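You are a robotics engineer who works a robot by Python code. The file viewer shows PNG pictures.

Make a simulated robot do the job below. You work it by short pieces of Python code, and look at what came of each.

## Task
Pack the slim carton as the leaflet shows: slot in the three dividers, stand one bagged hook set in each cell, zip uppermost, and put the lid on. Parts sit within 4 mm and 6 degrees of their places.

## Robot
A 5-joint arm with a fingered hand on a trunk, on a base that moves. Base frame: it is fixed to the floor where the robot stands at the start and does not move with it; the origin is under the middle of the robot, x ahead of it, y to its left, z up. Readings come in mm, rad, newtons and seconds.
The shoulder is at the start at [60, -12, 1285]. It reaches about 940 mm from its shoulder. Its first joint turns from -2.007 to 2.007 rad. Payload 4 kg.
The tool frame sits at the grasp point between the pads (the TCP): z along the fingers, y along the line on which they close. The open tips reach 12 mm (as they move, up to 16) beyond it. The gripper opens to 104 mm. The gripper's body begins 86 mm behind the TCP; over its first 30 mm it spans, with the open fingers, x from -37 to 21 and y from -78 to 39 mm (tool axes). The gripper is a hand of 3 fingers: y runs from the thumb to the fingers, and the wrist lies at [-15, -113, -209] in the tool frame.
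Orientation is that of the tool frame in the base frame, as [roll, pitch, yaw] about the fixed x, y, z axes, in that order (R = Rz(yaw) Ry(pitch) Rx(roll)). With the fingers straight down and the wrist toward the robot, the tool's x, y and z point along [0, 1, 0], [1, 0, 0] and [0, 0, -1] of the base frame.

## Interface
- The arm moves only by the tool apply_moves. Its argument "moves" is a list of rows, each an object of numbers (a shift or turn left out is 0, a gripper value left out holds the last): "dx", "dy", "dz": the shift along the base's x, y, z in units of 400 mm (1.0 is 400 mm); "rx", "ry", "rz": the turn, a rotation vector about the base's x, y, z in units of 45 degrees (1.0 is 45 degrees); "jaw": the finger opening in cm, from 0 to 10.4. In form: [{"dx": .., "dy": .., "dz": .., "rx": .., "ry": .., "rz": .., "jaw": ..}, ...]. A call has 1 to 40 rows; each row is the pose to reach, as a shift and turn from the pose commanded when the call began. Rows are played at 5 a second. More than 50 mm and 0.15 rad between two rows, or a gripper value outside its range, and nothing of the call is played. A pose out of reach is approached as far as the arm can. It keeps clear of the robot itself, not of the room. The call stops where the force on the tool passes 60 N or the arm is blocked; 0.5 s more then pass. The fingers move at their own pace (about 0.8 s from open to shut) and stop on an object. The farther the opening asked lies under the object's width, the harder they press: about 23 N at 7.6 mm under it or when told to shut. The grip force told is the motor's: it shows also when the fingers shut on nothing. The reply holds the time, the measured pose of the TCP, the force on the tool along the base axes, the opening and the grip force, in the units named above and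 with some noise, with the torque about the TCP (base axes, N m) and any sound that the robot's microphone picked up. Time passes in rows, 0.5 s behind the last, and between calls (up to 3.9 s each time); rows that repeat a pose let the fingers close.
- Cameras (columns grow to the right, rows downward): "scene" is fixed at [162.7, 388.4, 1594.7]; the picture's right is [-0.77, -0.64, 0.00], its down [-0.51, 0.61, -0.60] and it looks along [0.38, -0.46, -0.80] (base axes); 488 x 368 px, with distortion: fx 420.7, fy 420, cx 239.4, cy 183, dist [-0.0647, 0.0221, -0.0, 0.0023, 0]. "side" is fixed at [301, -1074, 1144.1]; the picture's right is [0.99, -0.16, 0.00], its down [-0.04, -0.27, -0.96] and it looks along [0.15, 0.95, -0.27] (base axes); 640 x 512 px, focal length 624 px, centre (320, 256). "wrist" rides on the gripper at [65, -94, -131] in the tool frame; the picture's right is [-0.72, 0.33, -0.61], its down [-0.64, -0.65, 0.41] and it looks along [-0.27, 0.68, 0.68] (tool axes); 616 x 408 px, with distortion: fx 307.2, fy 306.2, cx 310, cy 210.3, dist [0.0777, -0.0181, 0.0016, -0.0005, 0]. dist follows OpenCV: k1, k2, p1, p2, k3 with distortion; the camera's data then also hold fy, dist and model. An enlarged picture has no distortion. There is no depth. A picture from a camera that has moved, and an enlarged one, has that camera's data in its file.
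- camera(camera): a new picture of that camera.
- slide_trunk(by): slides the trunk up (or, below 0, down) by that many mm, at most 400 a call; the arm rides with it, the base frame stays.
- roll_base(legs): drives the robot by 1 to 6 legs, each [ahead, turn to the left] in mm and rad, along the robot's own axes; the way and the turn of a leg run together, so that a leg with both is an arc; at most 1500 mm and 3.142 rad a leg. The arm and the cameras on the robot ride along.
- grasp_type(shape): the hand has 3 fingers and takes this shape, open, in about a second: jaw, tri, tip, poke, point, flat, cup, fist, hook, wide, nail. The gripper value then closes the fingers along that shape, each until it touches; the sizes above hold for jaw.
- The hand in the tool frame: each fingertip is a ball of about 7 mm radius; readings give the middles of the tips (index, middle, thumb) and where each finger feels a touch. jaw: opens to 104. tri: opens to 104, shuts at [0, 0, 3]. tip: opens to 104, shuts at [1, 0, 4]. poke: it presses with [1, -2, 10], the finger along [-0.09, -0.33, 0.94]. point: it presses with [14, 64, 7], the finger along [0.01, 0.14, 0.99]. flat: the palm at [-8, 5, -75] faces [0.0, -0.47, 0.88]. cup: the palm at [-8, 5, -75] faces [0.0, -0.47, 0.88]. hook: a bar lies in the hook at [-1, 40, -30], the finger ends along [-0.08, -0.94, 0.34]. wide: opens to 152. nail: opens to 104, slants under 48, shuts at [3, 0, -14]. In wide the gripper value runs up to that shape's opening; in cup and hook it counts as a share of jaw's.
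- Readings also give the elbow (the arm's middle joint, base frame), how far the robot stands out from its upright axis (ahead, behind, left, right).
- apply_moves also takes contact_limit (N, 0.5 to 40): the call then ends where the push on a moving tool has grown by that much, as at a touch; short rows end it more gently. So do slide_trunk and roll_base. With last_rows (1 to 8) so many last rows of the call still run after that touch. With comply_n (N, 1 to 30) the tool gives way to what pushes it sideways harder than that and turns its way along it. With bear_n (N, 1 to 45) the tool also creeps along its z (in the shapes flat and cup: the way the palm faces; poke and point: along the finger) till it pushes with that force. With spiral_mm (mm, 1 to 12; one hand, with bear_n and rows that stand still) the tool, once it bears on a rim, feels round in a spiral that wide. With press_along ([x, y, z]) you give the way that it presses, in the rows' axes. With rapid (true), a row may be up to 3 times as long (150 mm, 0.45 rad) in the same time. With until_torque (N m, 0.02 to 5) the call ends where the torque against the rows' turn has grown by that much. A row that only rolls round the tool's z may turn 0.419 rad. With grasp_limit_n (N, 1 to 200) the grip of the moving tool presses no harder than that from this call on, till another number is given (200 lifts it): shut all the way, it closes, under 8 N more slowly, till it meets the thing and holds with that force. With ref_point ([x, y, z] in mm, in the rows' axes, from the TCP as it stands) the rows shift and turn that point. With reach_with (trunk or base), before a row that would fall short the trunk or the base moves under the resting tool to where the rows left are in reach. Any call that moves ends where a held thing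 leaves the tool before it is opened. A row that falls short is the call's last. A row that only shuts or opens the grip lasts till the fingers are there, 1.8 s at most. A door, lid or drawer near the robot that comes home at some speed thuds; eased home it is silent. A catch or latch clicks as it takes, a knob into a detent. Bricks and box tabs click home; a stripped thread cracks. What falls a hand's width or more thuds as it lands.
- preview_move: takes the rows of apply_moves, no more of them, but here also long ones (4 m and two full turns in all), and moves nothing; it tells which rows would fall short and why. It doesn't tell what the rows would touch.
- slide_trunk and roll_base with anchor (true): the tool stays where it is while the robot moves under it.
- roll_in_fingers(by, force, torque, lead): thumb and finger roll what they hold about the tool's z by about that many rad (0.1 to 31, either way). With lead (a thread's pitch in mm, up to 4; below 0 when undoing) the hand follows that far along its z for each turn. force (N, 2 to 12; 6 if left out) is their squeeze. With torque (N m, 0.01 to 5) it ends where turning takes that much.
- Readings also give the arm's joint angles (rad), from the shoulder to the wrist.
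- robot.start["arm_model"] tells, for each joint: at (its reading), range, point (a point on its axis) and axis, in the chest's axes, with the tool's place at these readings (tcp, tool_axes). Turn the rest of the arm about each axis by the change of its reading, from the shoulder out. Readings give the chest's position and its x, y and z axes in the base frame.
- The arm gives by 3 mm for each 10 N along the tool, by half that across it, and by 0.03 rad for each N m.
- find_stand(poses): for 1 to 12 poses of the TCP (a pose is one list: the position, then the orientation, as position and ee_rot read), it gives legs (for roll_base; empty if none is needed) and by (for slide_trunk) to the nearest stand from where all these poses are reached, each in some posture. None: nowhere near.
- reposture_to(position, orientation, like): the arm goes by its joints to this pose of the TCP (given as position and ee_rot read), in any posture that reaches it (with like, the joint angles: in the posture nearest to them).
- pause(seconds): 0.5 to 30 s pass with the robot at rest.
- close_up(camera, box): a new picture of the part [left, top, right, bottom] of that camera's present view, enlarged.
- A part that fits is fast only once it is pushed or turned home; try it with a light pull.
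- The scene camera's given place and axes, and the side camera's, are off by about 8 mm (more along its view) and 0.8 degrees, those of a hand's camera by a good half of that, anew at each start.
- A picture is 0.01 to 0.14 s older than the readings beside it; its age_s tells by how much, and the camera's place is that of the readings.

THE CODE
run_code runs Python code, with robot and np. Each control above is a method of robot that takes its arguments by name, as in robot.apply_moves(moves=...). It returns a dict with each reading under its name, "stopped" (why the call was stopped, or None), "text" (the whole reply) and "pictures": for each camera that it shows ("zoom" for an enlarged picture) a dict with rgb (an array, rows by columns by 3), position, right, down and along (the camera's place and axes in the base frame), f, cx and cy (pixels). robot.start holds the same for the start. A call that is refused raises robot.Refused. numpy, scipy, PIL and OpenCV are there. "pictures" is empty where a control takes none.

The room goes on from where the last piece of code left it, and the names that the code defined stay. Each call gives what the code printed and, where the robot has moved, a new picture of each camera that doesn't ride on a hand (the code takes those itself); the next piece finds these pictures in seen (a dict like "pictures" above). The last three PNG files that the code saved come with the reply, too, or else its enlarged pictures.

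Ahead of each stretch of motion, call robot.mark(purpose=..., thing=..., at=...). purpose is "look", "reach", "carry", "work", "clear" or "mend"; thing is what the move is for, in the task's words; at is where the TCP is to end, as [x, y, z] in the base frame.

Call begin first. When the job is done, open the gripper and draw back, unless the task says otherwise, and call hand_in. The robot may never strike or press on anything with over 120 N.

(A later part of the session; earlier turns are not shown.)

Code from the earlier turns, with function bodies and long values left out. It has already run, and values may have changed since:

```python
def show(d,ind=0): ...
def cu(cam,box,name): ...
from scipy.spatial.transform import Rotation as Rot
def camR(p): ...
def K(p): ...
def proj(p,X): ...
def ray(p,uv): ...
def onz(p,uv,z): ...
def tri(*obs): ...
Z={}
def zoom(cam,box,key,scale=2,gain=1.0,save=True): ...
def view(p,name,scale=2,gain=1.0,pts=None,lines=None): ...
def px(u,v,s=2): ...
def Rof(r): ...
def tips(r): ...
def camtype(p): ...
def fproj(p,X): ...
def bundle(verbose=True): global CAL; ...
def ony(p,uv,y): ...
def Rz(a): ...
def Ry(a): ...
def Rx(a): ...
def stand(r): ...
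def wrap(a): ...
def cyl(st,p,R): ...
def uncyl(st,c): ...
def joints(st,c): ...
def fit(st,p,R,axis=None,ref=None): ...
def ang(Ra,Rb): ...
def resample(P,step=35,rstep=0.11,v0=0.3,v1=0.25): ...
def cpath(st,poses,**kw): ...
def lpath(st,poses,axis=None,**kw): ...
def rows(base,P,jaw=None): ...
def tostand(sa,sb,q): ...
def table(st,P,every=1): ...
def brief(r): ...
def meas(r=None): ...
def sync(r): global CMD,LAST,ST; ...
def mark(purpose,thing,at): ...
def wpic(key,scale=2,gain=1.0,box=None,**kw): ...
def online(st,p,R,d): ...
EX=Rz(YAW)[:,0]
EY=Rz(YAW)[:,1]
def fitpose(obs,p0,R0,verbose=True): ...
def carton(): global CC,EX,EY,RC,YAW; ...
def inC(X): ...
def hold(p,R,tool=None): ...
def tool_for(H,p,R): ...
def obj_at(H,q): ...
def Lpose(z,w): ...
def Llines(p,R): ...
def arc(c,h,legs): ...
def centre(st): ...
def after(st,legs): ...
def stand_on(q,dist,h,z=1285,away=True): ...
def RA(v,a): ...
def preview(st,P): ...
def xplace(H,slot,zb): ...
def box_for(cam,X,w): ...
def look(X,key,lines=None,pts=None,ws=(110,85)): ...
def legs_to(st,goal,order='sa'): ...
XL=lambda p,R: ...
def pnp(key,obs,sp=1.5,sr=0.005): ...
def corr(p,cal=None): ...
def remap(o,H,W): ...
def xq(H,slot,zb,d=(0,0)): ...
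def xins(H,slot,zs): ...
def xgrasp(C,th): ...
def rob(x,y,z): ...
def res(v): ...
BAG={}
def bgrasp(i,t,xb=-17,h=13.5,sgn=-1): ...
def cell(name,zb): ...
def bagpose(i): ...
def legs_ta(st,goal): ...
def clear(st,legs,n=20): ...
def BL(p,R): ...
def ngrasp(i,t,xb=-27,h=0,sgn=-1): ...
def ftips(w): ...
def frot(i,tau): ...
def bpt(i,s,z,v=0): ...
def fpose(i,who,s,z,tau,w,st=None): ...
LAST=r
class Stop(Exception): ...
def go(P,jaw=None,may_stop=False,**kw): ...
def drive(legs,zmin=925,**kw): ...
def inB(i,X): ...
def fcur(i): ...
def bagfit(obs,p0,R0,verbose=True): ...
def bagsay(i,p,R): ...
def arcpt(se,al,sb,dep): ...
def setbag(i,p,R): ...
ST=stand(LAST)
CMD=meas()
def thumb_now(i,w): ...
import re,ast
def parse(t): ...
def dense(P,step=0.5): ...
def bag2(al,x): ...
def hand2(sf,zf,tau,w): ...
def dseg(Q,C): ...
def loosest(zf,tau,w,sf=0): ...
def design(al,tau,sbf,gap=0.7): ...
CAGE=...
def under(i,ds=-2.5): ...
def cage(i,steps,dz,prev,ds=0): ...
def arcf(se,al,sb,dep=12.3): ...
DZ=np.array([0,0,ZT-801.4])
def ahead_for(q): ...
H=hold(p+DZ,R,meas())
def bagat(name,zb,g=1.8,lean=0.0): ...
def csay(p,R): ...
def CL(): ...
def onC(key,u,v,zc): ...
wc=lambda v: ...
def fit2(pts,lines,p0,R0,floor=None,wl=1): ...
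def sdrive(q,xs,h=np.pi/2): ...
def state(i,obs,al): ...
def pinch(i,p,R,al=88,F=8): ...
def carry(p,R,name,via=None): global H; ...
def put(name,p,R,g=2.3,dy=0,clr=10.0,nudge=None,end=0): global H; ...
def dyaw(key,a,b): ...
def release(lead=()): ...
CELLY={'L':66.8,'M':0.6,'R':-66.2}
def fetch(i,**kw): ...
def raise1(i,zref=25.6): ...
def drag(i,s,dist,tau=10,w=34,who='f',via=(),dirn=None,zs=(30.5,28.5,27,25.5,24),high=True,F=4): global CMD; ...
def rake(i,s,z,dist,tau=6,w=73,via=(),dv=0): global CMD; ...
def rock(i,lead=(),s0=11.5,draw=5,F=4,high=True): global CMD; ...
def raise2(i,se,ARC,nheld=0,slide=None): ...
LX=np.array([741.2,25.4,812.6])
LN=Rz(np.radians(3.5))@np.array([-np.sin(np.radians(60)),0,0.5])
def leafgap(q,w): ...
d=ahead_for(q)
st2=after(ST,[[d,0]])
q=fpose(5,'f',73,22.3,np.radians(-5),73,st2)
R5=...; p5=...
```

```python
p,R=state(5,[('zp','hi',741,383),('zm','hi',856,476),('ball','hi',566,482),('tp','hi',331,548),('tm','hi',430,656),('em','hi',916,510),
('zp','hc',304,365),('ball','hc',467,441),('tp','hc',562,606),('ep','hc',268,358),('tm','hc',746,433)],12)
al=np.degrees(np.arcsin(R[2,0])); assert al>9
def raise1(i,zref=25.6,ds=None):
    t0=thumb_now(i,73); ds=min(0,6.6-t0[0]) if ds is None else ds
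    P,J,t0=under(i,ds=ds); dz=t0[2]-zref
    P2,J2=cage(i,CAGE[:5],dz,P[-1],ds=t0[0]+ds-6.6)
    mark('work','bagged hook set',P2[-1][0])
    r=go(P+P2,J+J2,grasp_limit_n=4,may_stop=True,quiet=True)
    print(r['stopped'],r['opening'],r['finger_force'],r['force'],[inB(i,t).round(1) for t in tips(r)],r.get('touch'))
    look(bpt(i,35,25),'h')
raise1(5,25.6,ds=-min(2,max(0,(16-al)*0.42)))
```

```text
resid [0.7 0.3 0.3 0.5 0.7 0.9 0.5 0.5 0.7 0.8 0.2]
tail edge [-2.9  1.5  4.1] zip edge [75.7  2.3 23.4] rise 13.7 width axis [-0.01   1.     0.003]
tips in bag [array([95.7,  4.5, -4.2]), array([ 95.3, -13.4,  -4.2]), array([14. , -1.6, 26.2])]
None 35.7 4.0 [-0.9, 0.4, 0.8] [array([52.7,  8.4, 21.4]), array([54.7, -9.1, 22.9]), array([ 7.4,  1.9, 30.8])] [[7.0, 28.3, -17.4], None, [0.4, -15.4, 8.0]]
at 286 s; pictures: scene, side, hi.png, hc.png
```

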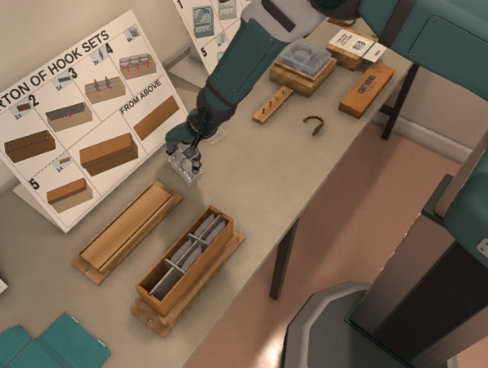

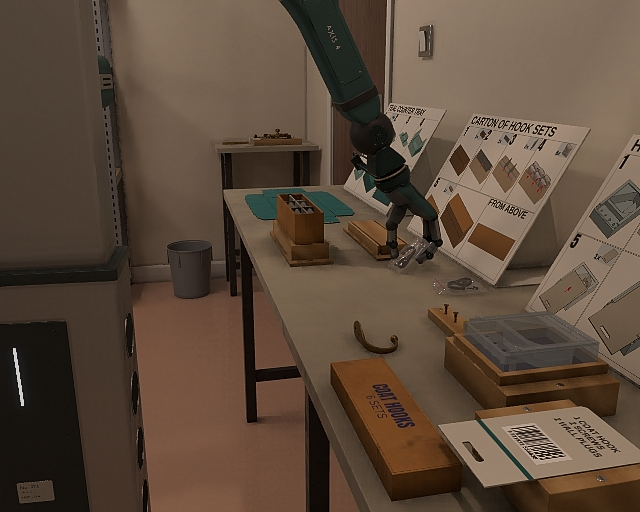

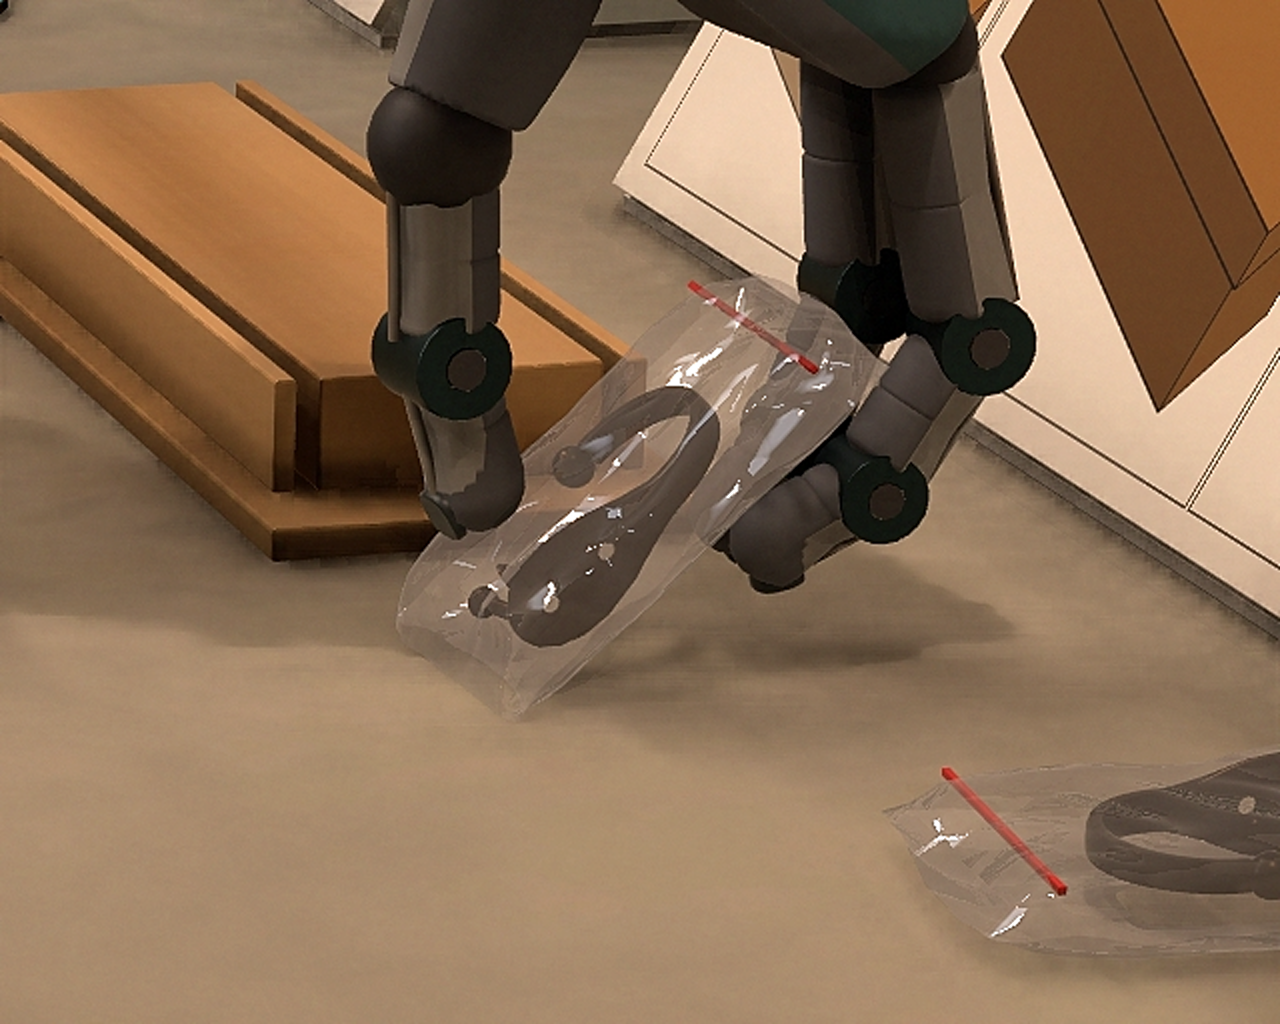

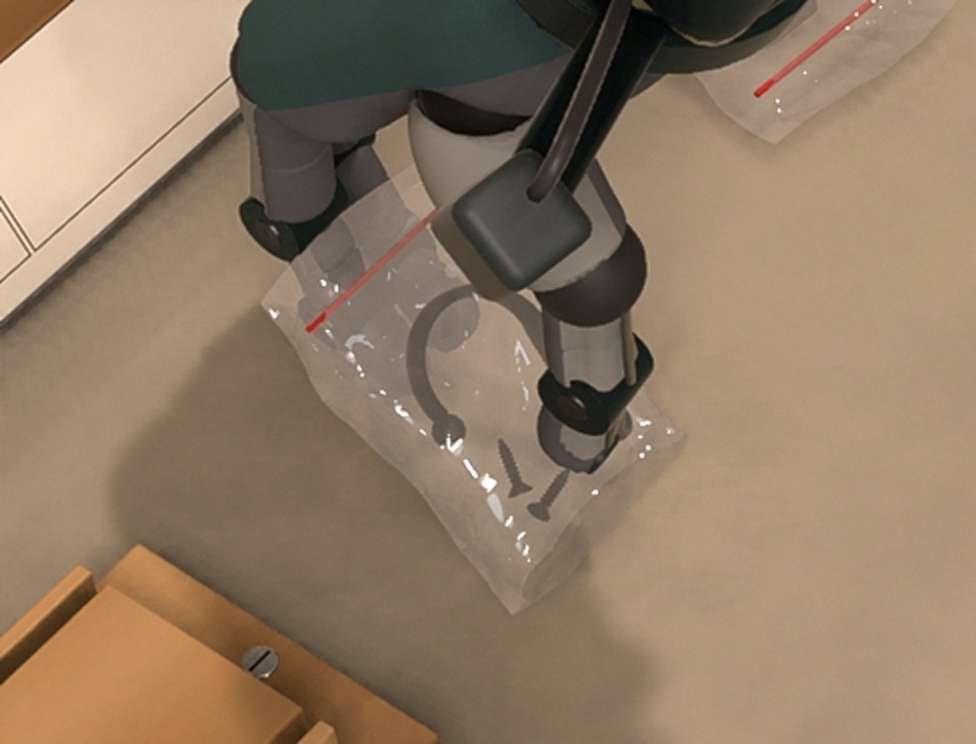

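```python
p,R=state(5,[('zp','hi',690,285),('zm','hi',816,370),('ball','hi',574,466),('tp','hi',397,623),('tm','hi',514,720),('em','hi',890,366),
('zp','hc',308,331),('ball','hc',448,431),('tp','hc',512,614),('ep','hc',261,301),('tm','hc',687,436)],40)
se=inB(5,p+R@[0,0,-4.1])[0]; print(se)
def raise2(i,se,ARC,nheld=0,slide=None):
    def rowsfor(ks,lapsed=False):
        P=[];J=[]
        for k in ks:
            al,sb,tau,w=ARC[k]
            if lapsed and J and w>J[-1]: w=J[-1]
            if lapsed and not J and k>0: w=min(w,ARC[k-1][3]) if w>ARC[k-1][3] else w
            sf,zf=arcf(se+(slide[k] if slide else 0),al,sb,13.2 if al<46 else 12.5); weff=w-1.2 if k<nheld and not lapsed else w
            if lapsed and J and abs(w-J[-1])<3: w=J[-1]
            P.append(fpose(i,'f',sf,zf,np.radians(tau),weff,ST)); J.append(w)
        return P,J
    r=go(*rowsfor(range(len(ARC))),may_stop=True,quiet=True)
    if r['stopped'] and 'left the tool' in r['stopped']:
        k=int(re.search(r'row (\d+)',r['stopped']).group(1))-1; print('squeeze lapsed in row',k+1)
        if k>=3: r=go(*rowsfor(range(k,len(ARC)),True),may_stop=True,quiet=True)
    print(r['stopped'],r['opening'],r['finger_force'],r['force'],[inB(i,t).round(1) for t in tips(r)],r.get('touch'))
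    look(bpt(i,15,42),'h')
assert 0<se<8
ARC39=[(43,54.5,7.5,31),(48,54.5,5,28),(54,54,2.5,24.8),(60,54,1,24.8),(66,55,.5,28),(73,56,.5,24.8),(80,57,1,24.8),(85,58,1.5,24.8)]
raise2(5,se,ARC39,nheld=4,slide=[0,0,0,0,3,5,6,6.5])
```

```text
resid [0.3 0.4 0.2 0.2 0.8 0.2 0.3 0.1 0.3 0.4 0.4]
tail edge [5.5 1.4 1.2] zip edge [64.8  4.  56.4] rise 42.9 width axis [-0.041  0.999 -0.003]
tips in bag [array([ 49.9,   5. , -10.6]), array([ 51.9, -12.5, -10.5]), array([22.9,  0.4, 27.2])]
5.540400838145786
None 25.3 0.1 [-0.2, -0.1, 0.5] [array([30. ,  8.7, 56.7]), array([30.6, -8.6, 57.2]), array([-7.8,  2. , 58.5])] None
at 288 s; pictures: scene, side, hi.png, hc.png
```

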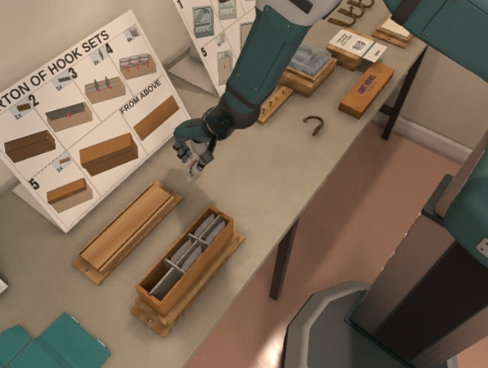

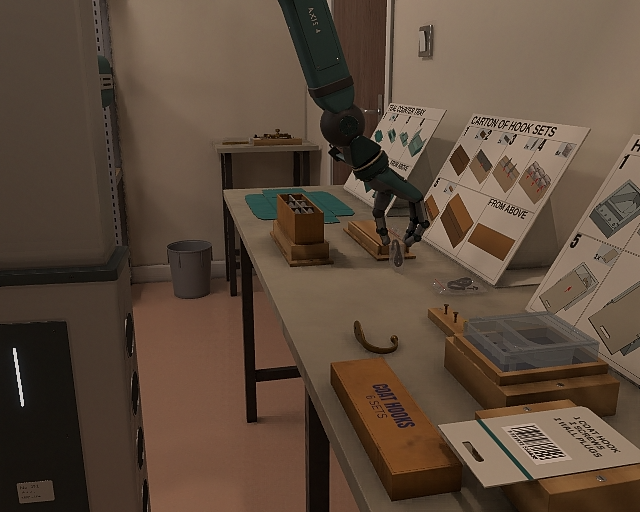

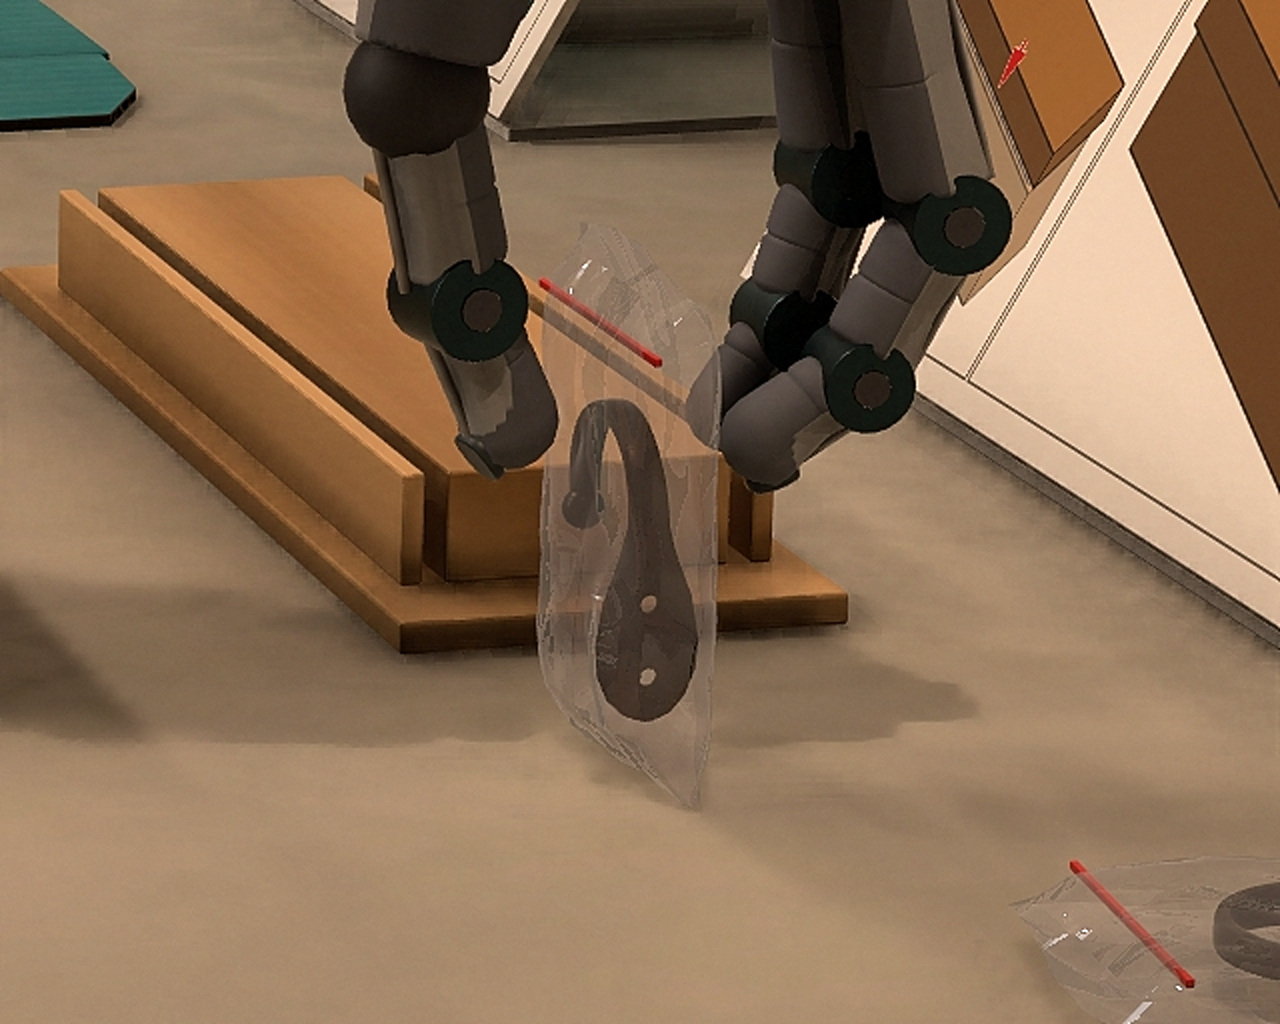

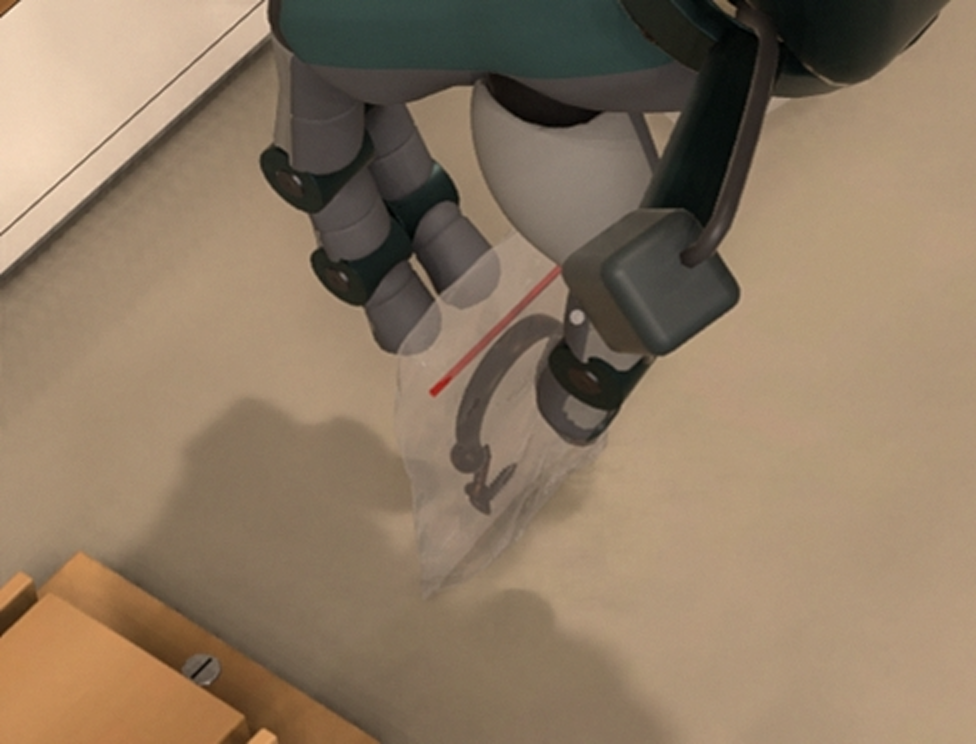

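```python
mark('reach','bagged hook set',CMD[0])
r=go([CMD],0,grasp_limit_n=8,may_stop=True,quiet=True); print(r['stopped'],r['opening'],r['finger_force'],r.get('touch'))
look(bpt(5,10,45),'h')
```

```text
None 18.2 8.1 [[6.4, 8.2, 4.1], [-11.4, 9.3, 4.1], [0.3, -11.0, 1.3]]
at 289 s; pictures: scene, side, hi.png, hc.png
```

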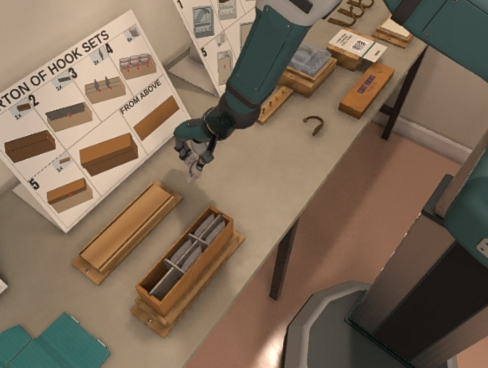

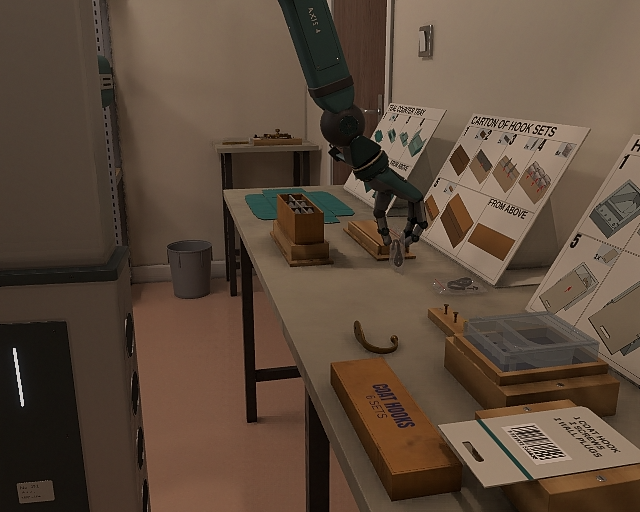

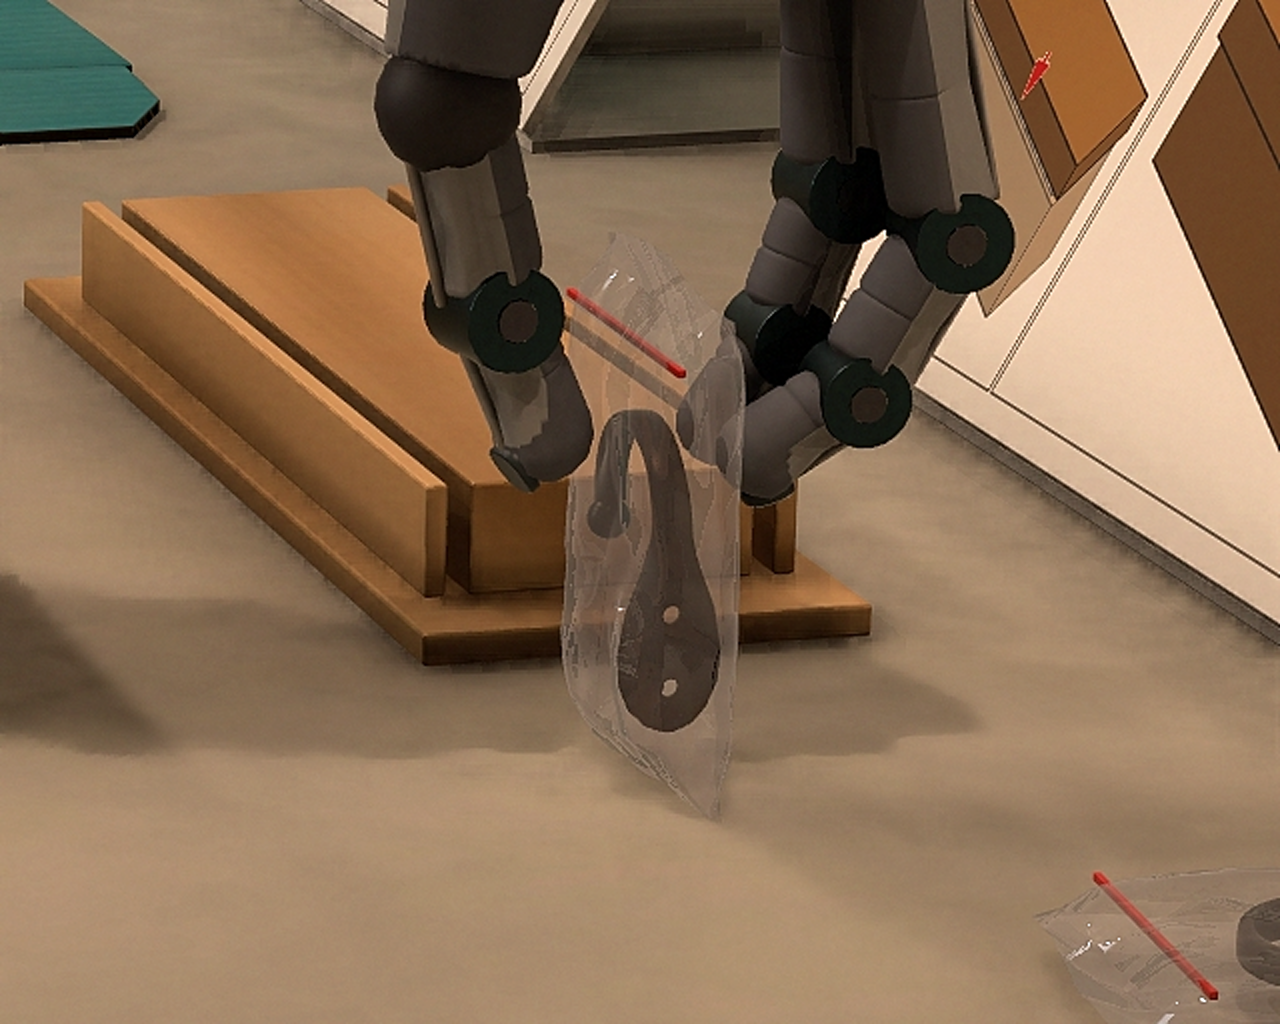

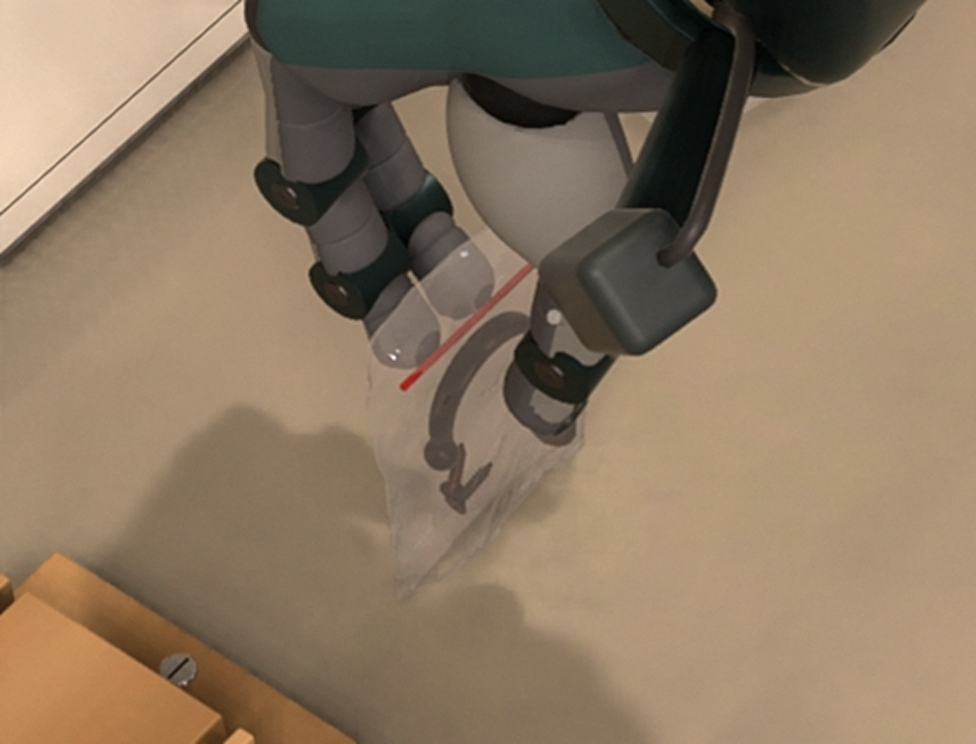

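```python
p,R=state(5,[('zp','hi',570,291),('zm','hi',683,374),('ball','hi',609,517),('tm','hi',718,821),('ep','hi',611,232),
('zp','hc',403,388),('ball','hc',441,453),('tp','hc',402,600)],90)
CELLY['L']=66.5
pb,Rb=carry(p,R,'fL')
```

```text
resid [0.3 0.3 0.6 0.2 0.2 0.3 0.3 0.5]
tail edge [13.9  1.7  2.2] zip edge [13.4  1.8 83.2] rise 90.3 width axis [-0.042  0.999 -0.002]
tips in bag [array([56.1,  5.6, -6.5]), array([ 55.8, -11. ,  -6.8]), array([57.9,  1.9, 24.8])]
drive 261 [   0.09  330.11 1187.72    2.52    0.06] (65, 195)
{'stopped': None, 'time': 293.1, 'position': [465.8, 243.8, 973.7], 'ee_rot': [-3.118, -0.034, 1.61], 'force': [-0.6, -0.4, 0.2], 'wrist_torque': [0.0, 0.0, -0.01], 'opening': 17.6, 'finger_force': 7.6, 'fingertips': [[6.8, 13.5, 2.0], [-10.8, 14.6, 3.7], [1.7, -16.0, 1.9]], 'joint angles': [1.477, 0.66, 0.0, 2.33, 0.0, -0.469, 0.058], 'robot x, y, heading': [34.4, 131.1, 1.564], 'chest position': [31.6, 128.3, 1284.7]}
   {'touch': [[5.8, 9.2, 3.6], [-11.2, 9.2, 4.0], [1.1, -10.1, 2.1]], 'stops so far': 1}
stand [  32.104  188.3   1284.784    1.562] [286.0, 286.0, 326.0, 489.0]
tail mid in carton [14.2 65.9 17.7] zip mid [13.8 66.1 89.7] rot(about up, width, thick) [ 0.1 -0.3  0.2]
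at 293 s; pictures: scene, side, hi.png, hc.png
```

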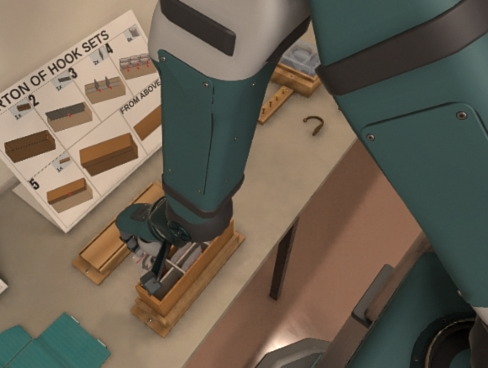

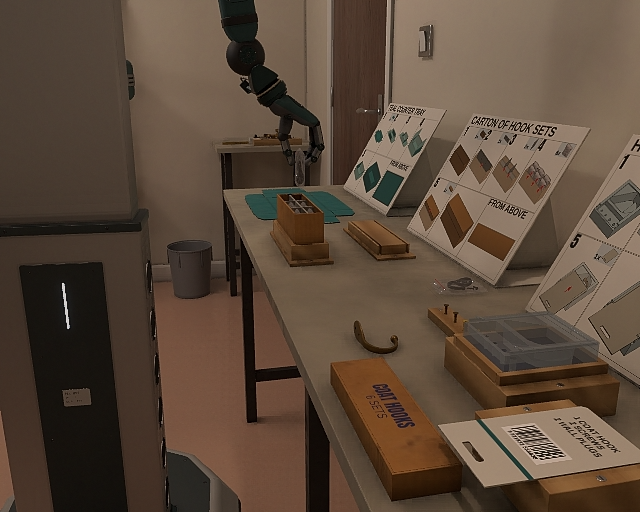

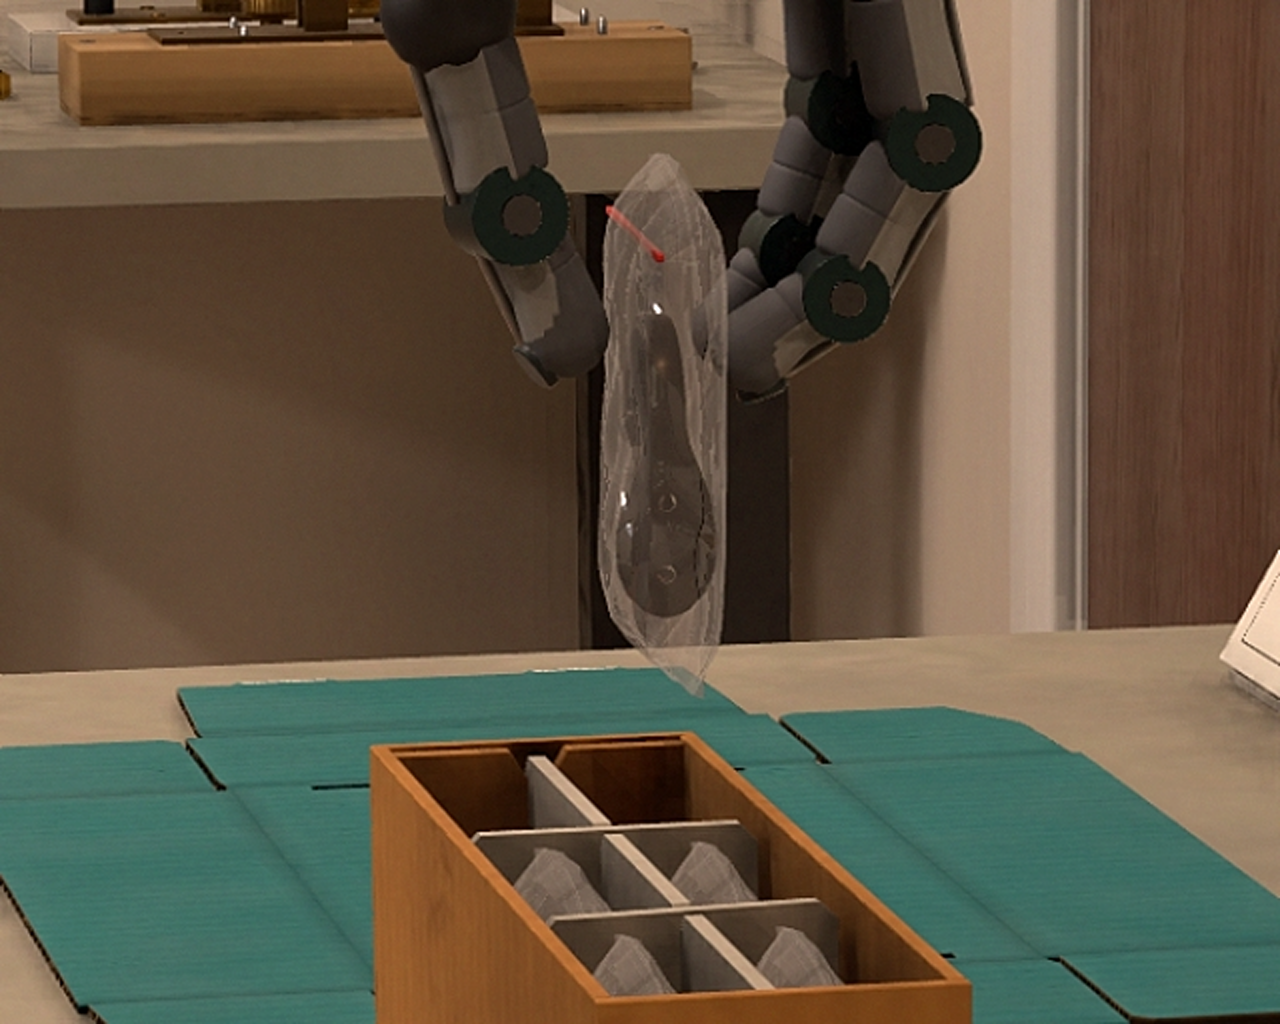

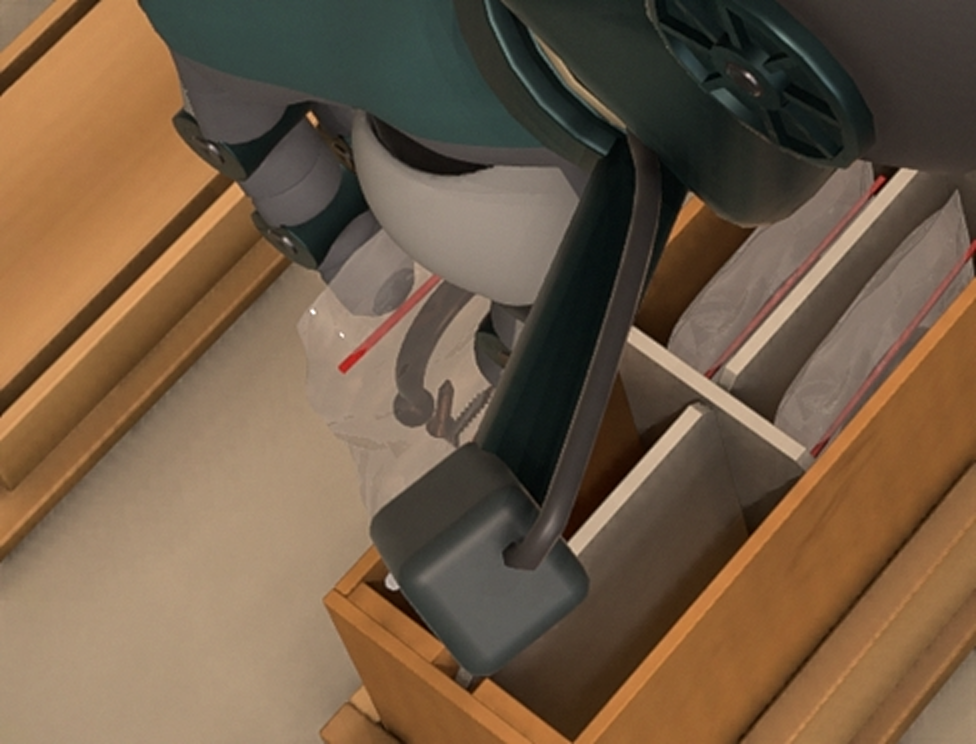

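```python
p,R=fit2([('zp','hi',609,209),('zm','hi',660,259),('tm','hi',699,697),('ep','hi',653,155),('zp','hc',342,371),('ball','hc',413,406),('ball','hi',637,430)],[('z','hc',437,277)],pb,Rb)
csay(p,R)
print(onC('hc',325,598,0),onC('hc',363,585,-1.8),onC('hc',445,648,-1.8),onC('hc',488,682,-1.8),onC('hc',564,741,-1.8))
view(corr(Z['hc']),'hc',2,1.3,lines=CL()+BL(p,R))
wpic('hw',2,1.4,box=[120,150,420,400],lines=CL()+BL(p,R))
```

```text
res [ 0.3  0.4 -0.1 -0.2  0.1  0.1 -0.3  0.1 -0.1 -0.4  0.1  0.4 -0.1 -0.4  0.1]
tail mid in carton [13.7 67.8 18.9] zip mid [14.7 66.  90.9] rot(about up, width, thick) [-2.3  0.8 -1.4]
[ 28.298 104.949   0.   ] [25.326 98.848 -1.8  ] [ 5.367 98.872 -1.8  ] [-5.072 99.014 -1.8  ] [-23.135  99.116  -1.8  ]
at 293 s; pictures: hc.png, hw.png
```

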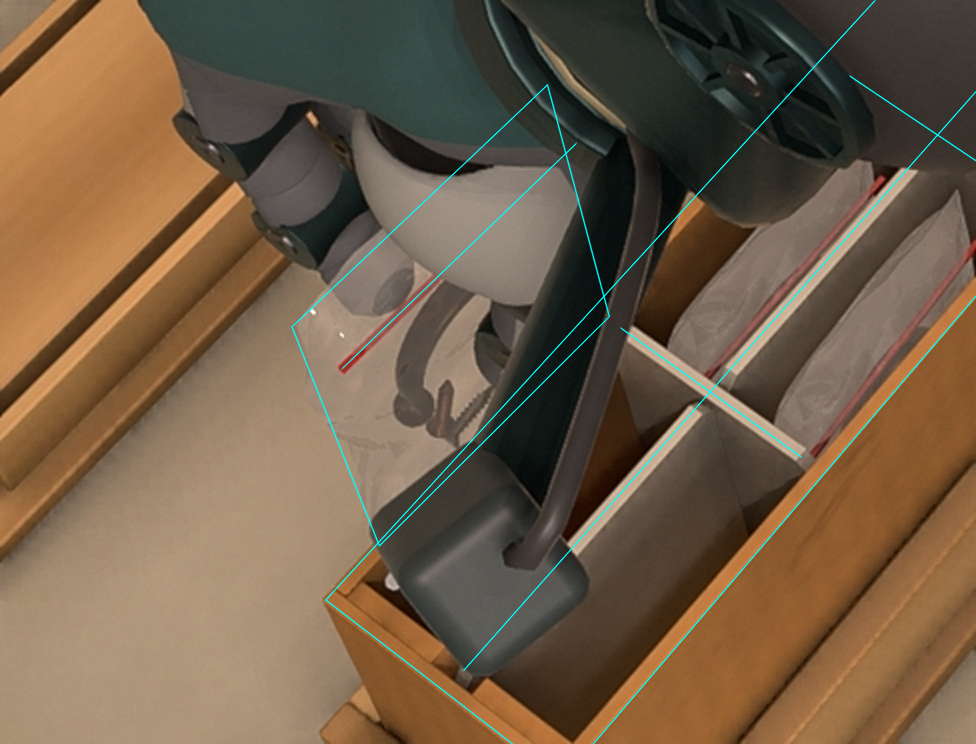

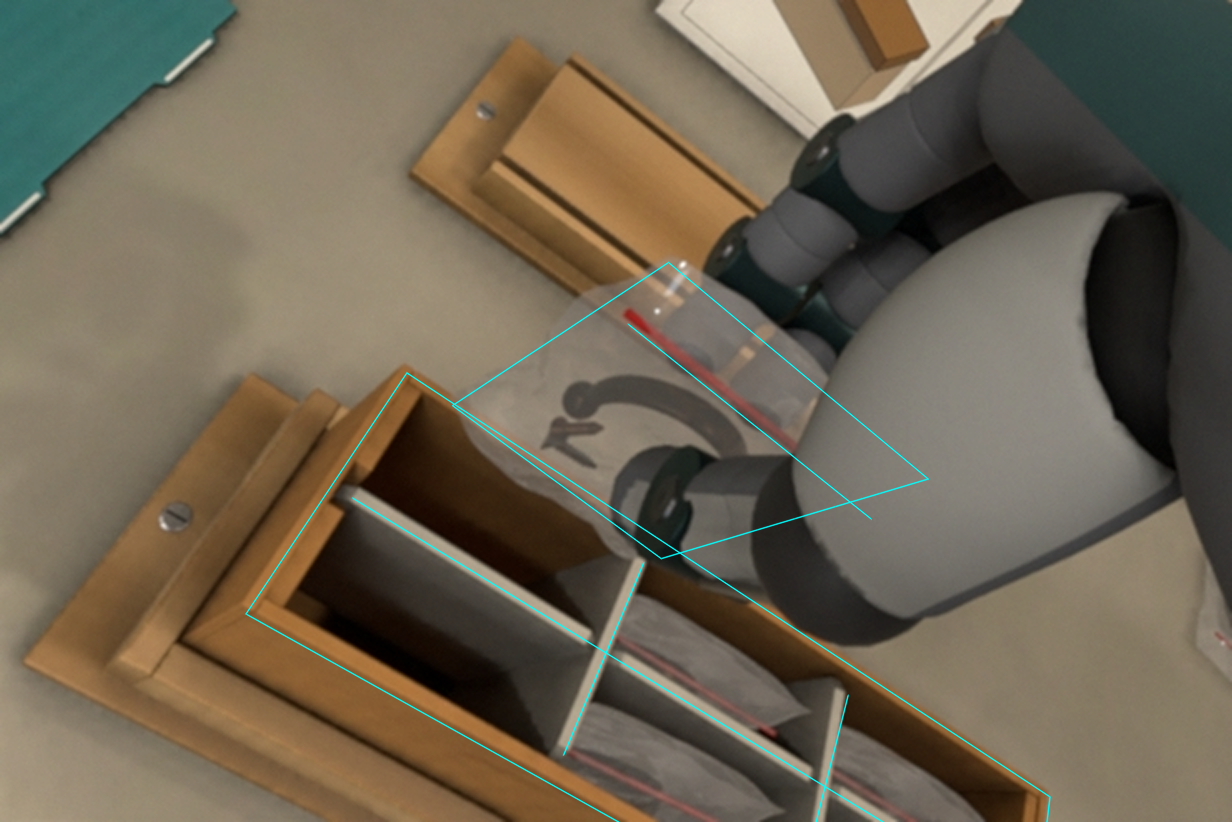

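```python
def put(name,p,R,g=2.3,dy=0,clr=10.0,nudge=None,tilt=0):
    global H
    H=hold(p+DZ,R,CMD); z0=inC(p)[2]
    def at(zb,y=dy,tl=tilt,dx=0):
        pb,Rb=bagat(name,zb,g); Q=Rot.from_rotvec(-EX*np.radians(tl)).as_matrix(); c=pb+[0,0,35]; pb=c+Q@(pb-c)+EY*y+EX*dx
        q=tool_for(H,pb,Q@Rb); return fit(ST,*q,axis=[0,0,1],ref=pb)
    q=at(0); low=min(inC(q[0]-DZ+q[1]@t)[2] for t in np.array(LAST['fingertips'])); zb=clr-low
    print('yaw given up',np.degrees(q[2]).round(1),'depth',round(zb,1))
    if abs(q[2])>np.radians(4): return None,None,at,zb
    P=[at(z)[:2] for z in [z0-6,5]+list(np.linspace(5,zb,6)[1:])]
    P[0]=((P[0][0]*.65+(CMD[0]-[0,0,6])*.35),P[0][1])
    if nudge is not None: P+=[at(zb,y)[:2] for y in nudge]
    r=go(P,0,contact_limit=3,may_stop=True,quiet=True); print(r['stopped'],r['force'],r['opening'])
    pb,Rb=obj_at(H,meas()); pb=pb-DZ; csay(pb,Rb); look(pb+[0,0,45],'h',ws=(80,80)); return pb,Rb,at,zb
Hh=hold(p+DZ,R,CMD)
for tl in (0,1,2):
    pb_,Rb_=bagat('fL',0); Q=Rot.from_rotvec(-EX*np.radians(tl)).as_matrix(); print(tl,np.degrees(fit(ST,*tool_for(Hh,pb_-EY*3,Q@Rb_),axis=[0,0,1],ref=pb_)[2]))
```

```text
0 -0.4112284563553045
1 1.2178732915841584
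2 2.8481397628631657
at 293 s; pictures: none, as the robot has not moved
```

```python
pb,Rb,at,zb=put('fL',p,R,dy=0.2,nudge=[-2,-3.8,-5.0],tilt=1.5)
wpic('hw',2,1.4,box=[150,200,400,400])
```

```text
yaw given up 2.3 depth -45.7
None [-0.1, -1.1, 0.1] 18.5
tail mid in carton [ 13.1  62.1 -45.7] zip mid [13.1 64.1 26.3] rot(about up, width, thick) [1.6 0.  1.6]
at 297 s; pictures: scene, side, hi.png, hc.png, hw.png
```

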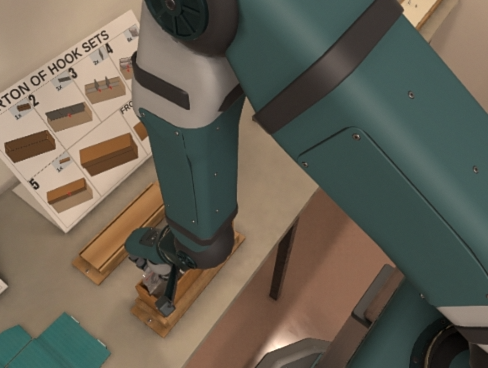

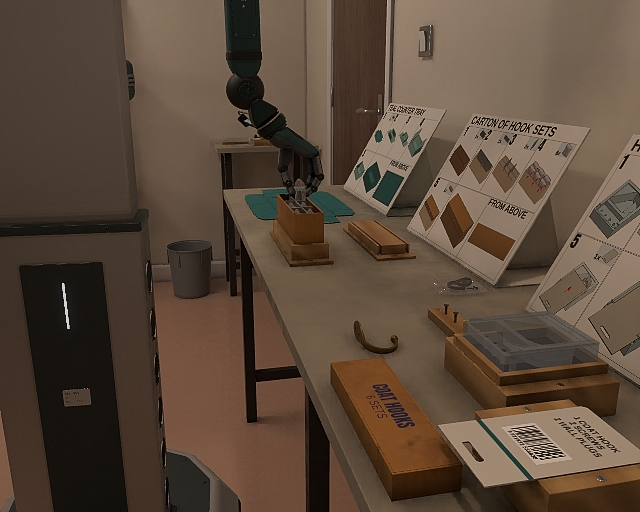

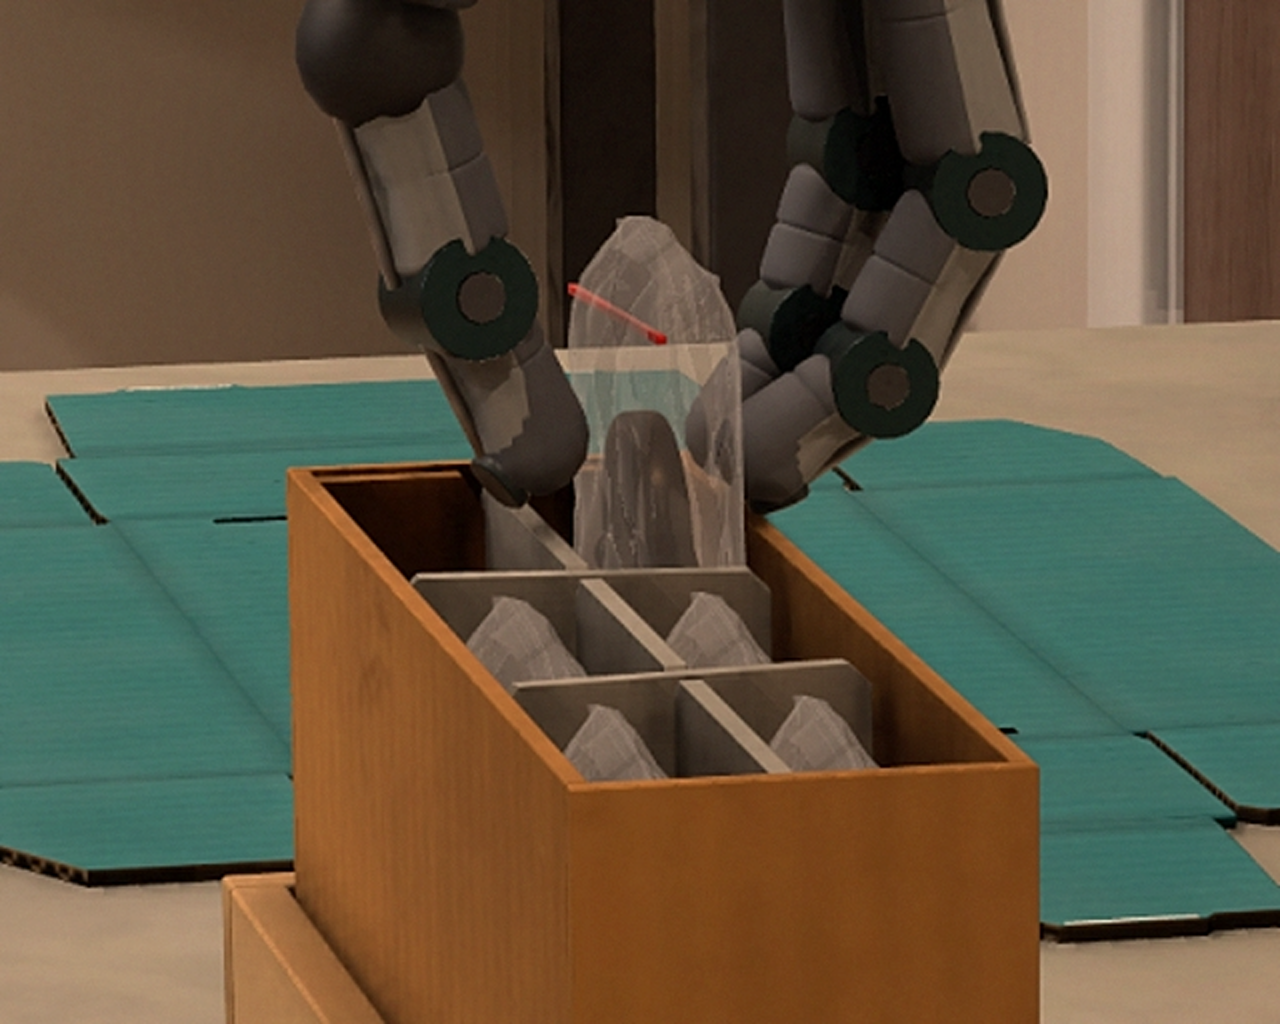

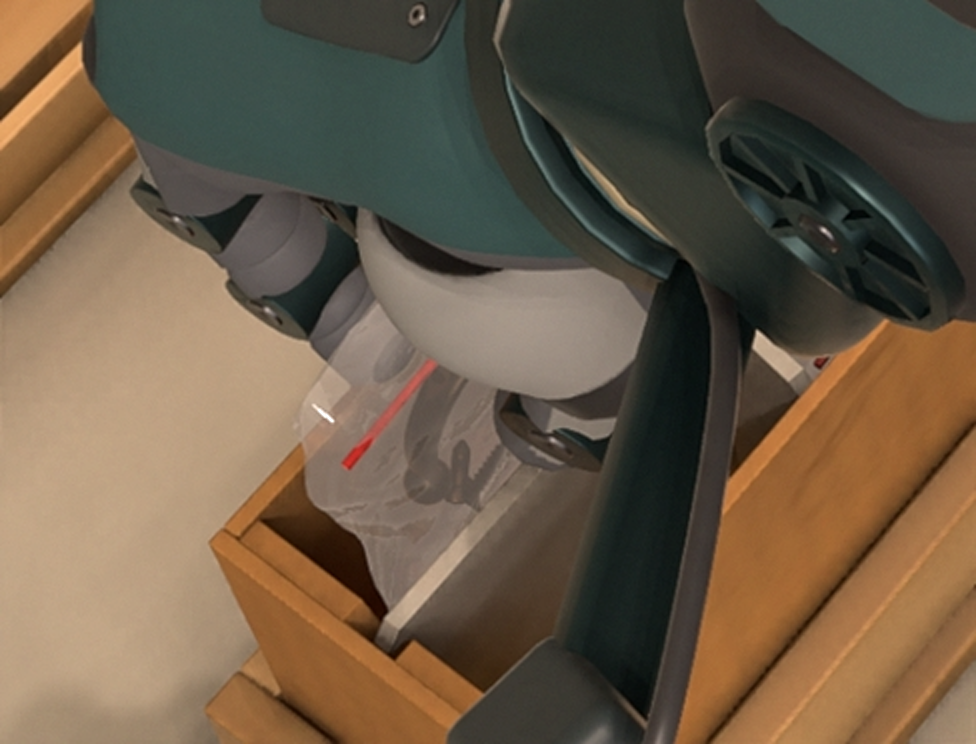

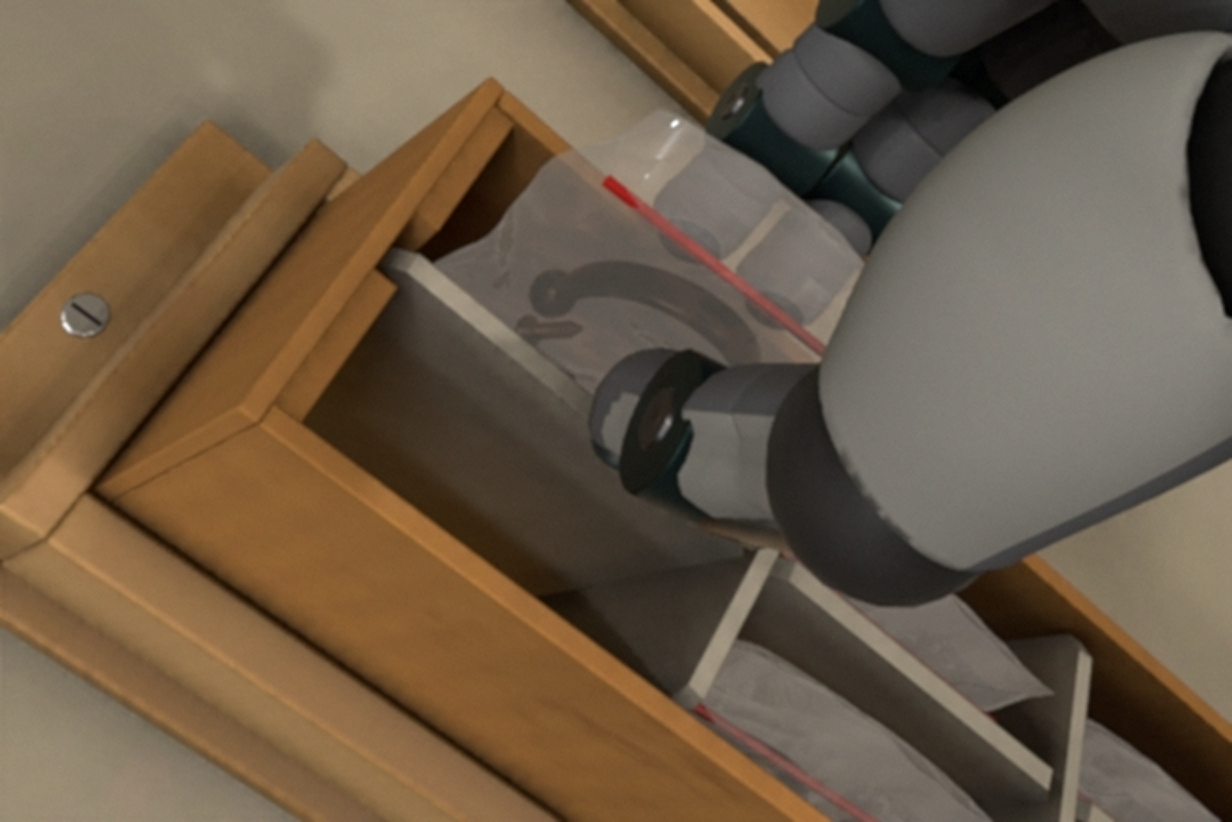

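```python
dyaw('hi',(417,576),(746,569)); dyaw('hi',(518,684),(846,661)); print(onC('hi',692,592,-4.3),onC('hi',495,597,-4.3))
p,R=fit2([('zp','hi',570,287),('zm','hi',663,340),('ep','hi',618,219),('em','hi',718,277),('zp','hc',346,466),('ball','hc',426,481)],[('z','hc',434,364)],pb,Rb); csay(p,R)
```

```text
[20.7 29.2 -1.8] [-22.2  34.7  -1.8] yaw -7.3 y at middle 31.8
[ 20.8 -32.3  -1.8] [-21.9 -36.6  -1.8] yaw 5.7 y at middle -34.4
[13.202 28.062 -4.3  ] [-12.546  30.826  -4.3  ]
res [ 0.2  0.3 -0.1 -0.  -0.1 -0.1  0.  -0.2  0.3 -0.2 -0.1  0.3  0.3]
tail mid in carton [ 14.2  61.9 -45.3] zip mid [13.4 64.3 26.7] rot(about up, width, thick) [ 2.2 -0.6  2. ]
at 297 s; pictures: none, as the robot has not moved
```

```python
release([at(zb,-4.0,1.2,-0.9)[:2]])
look(wc([0,50,-8]),'h',ws=(70,75))
wpic('hw',2,1.5,box=[130,200,380,400])
```

```text
None [0.4, -0.6, -0.4] None
at 299 s; pictures: scene, side, hi.png, hc.png, hw.png
```

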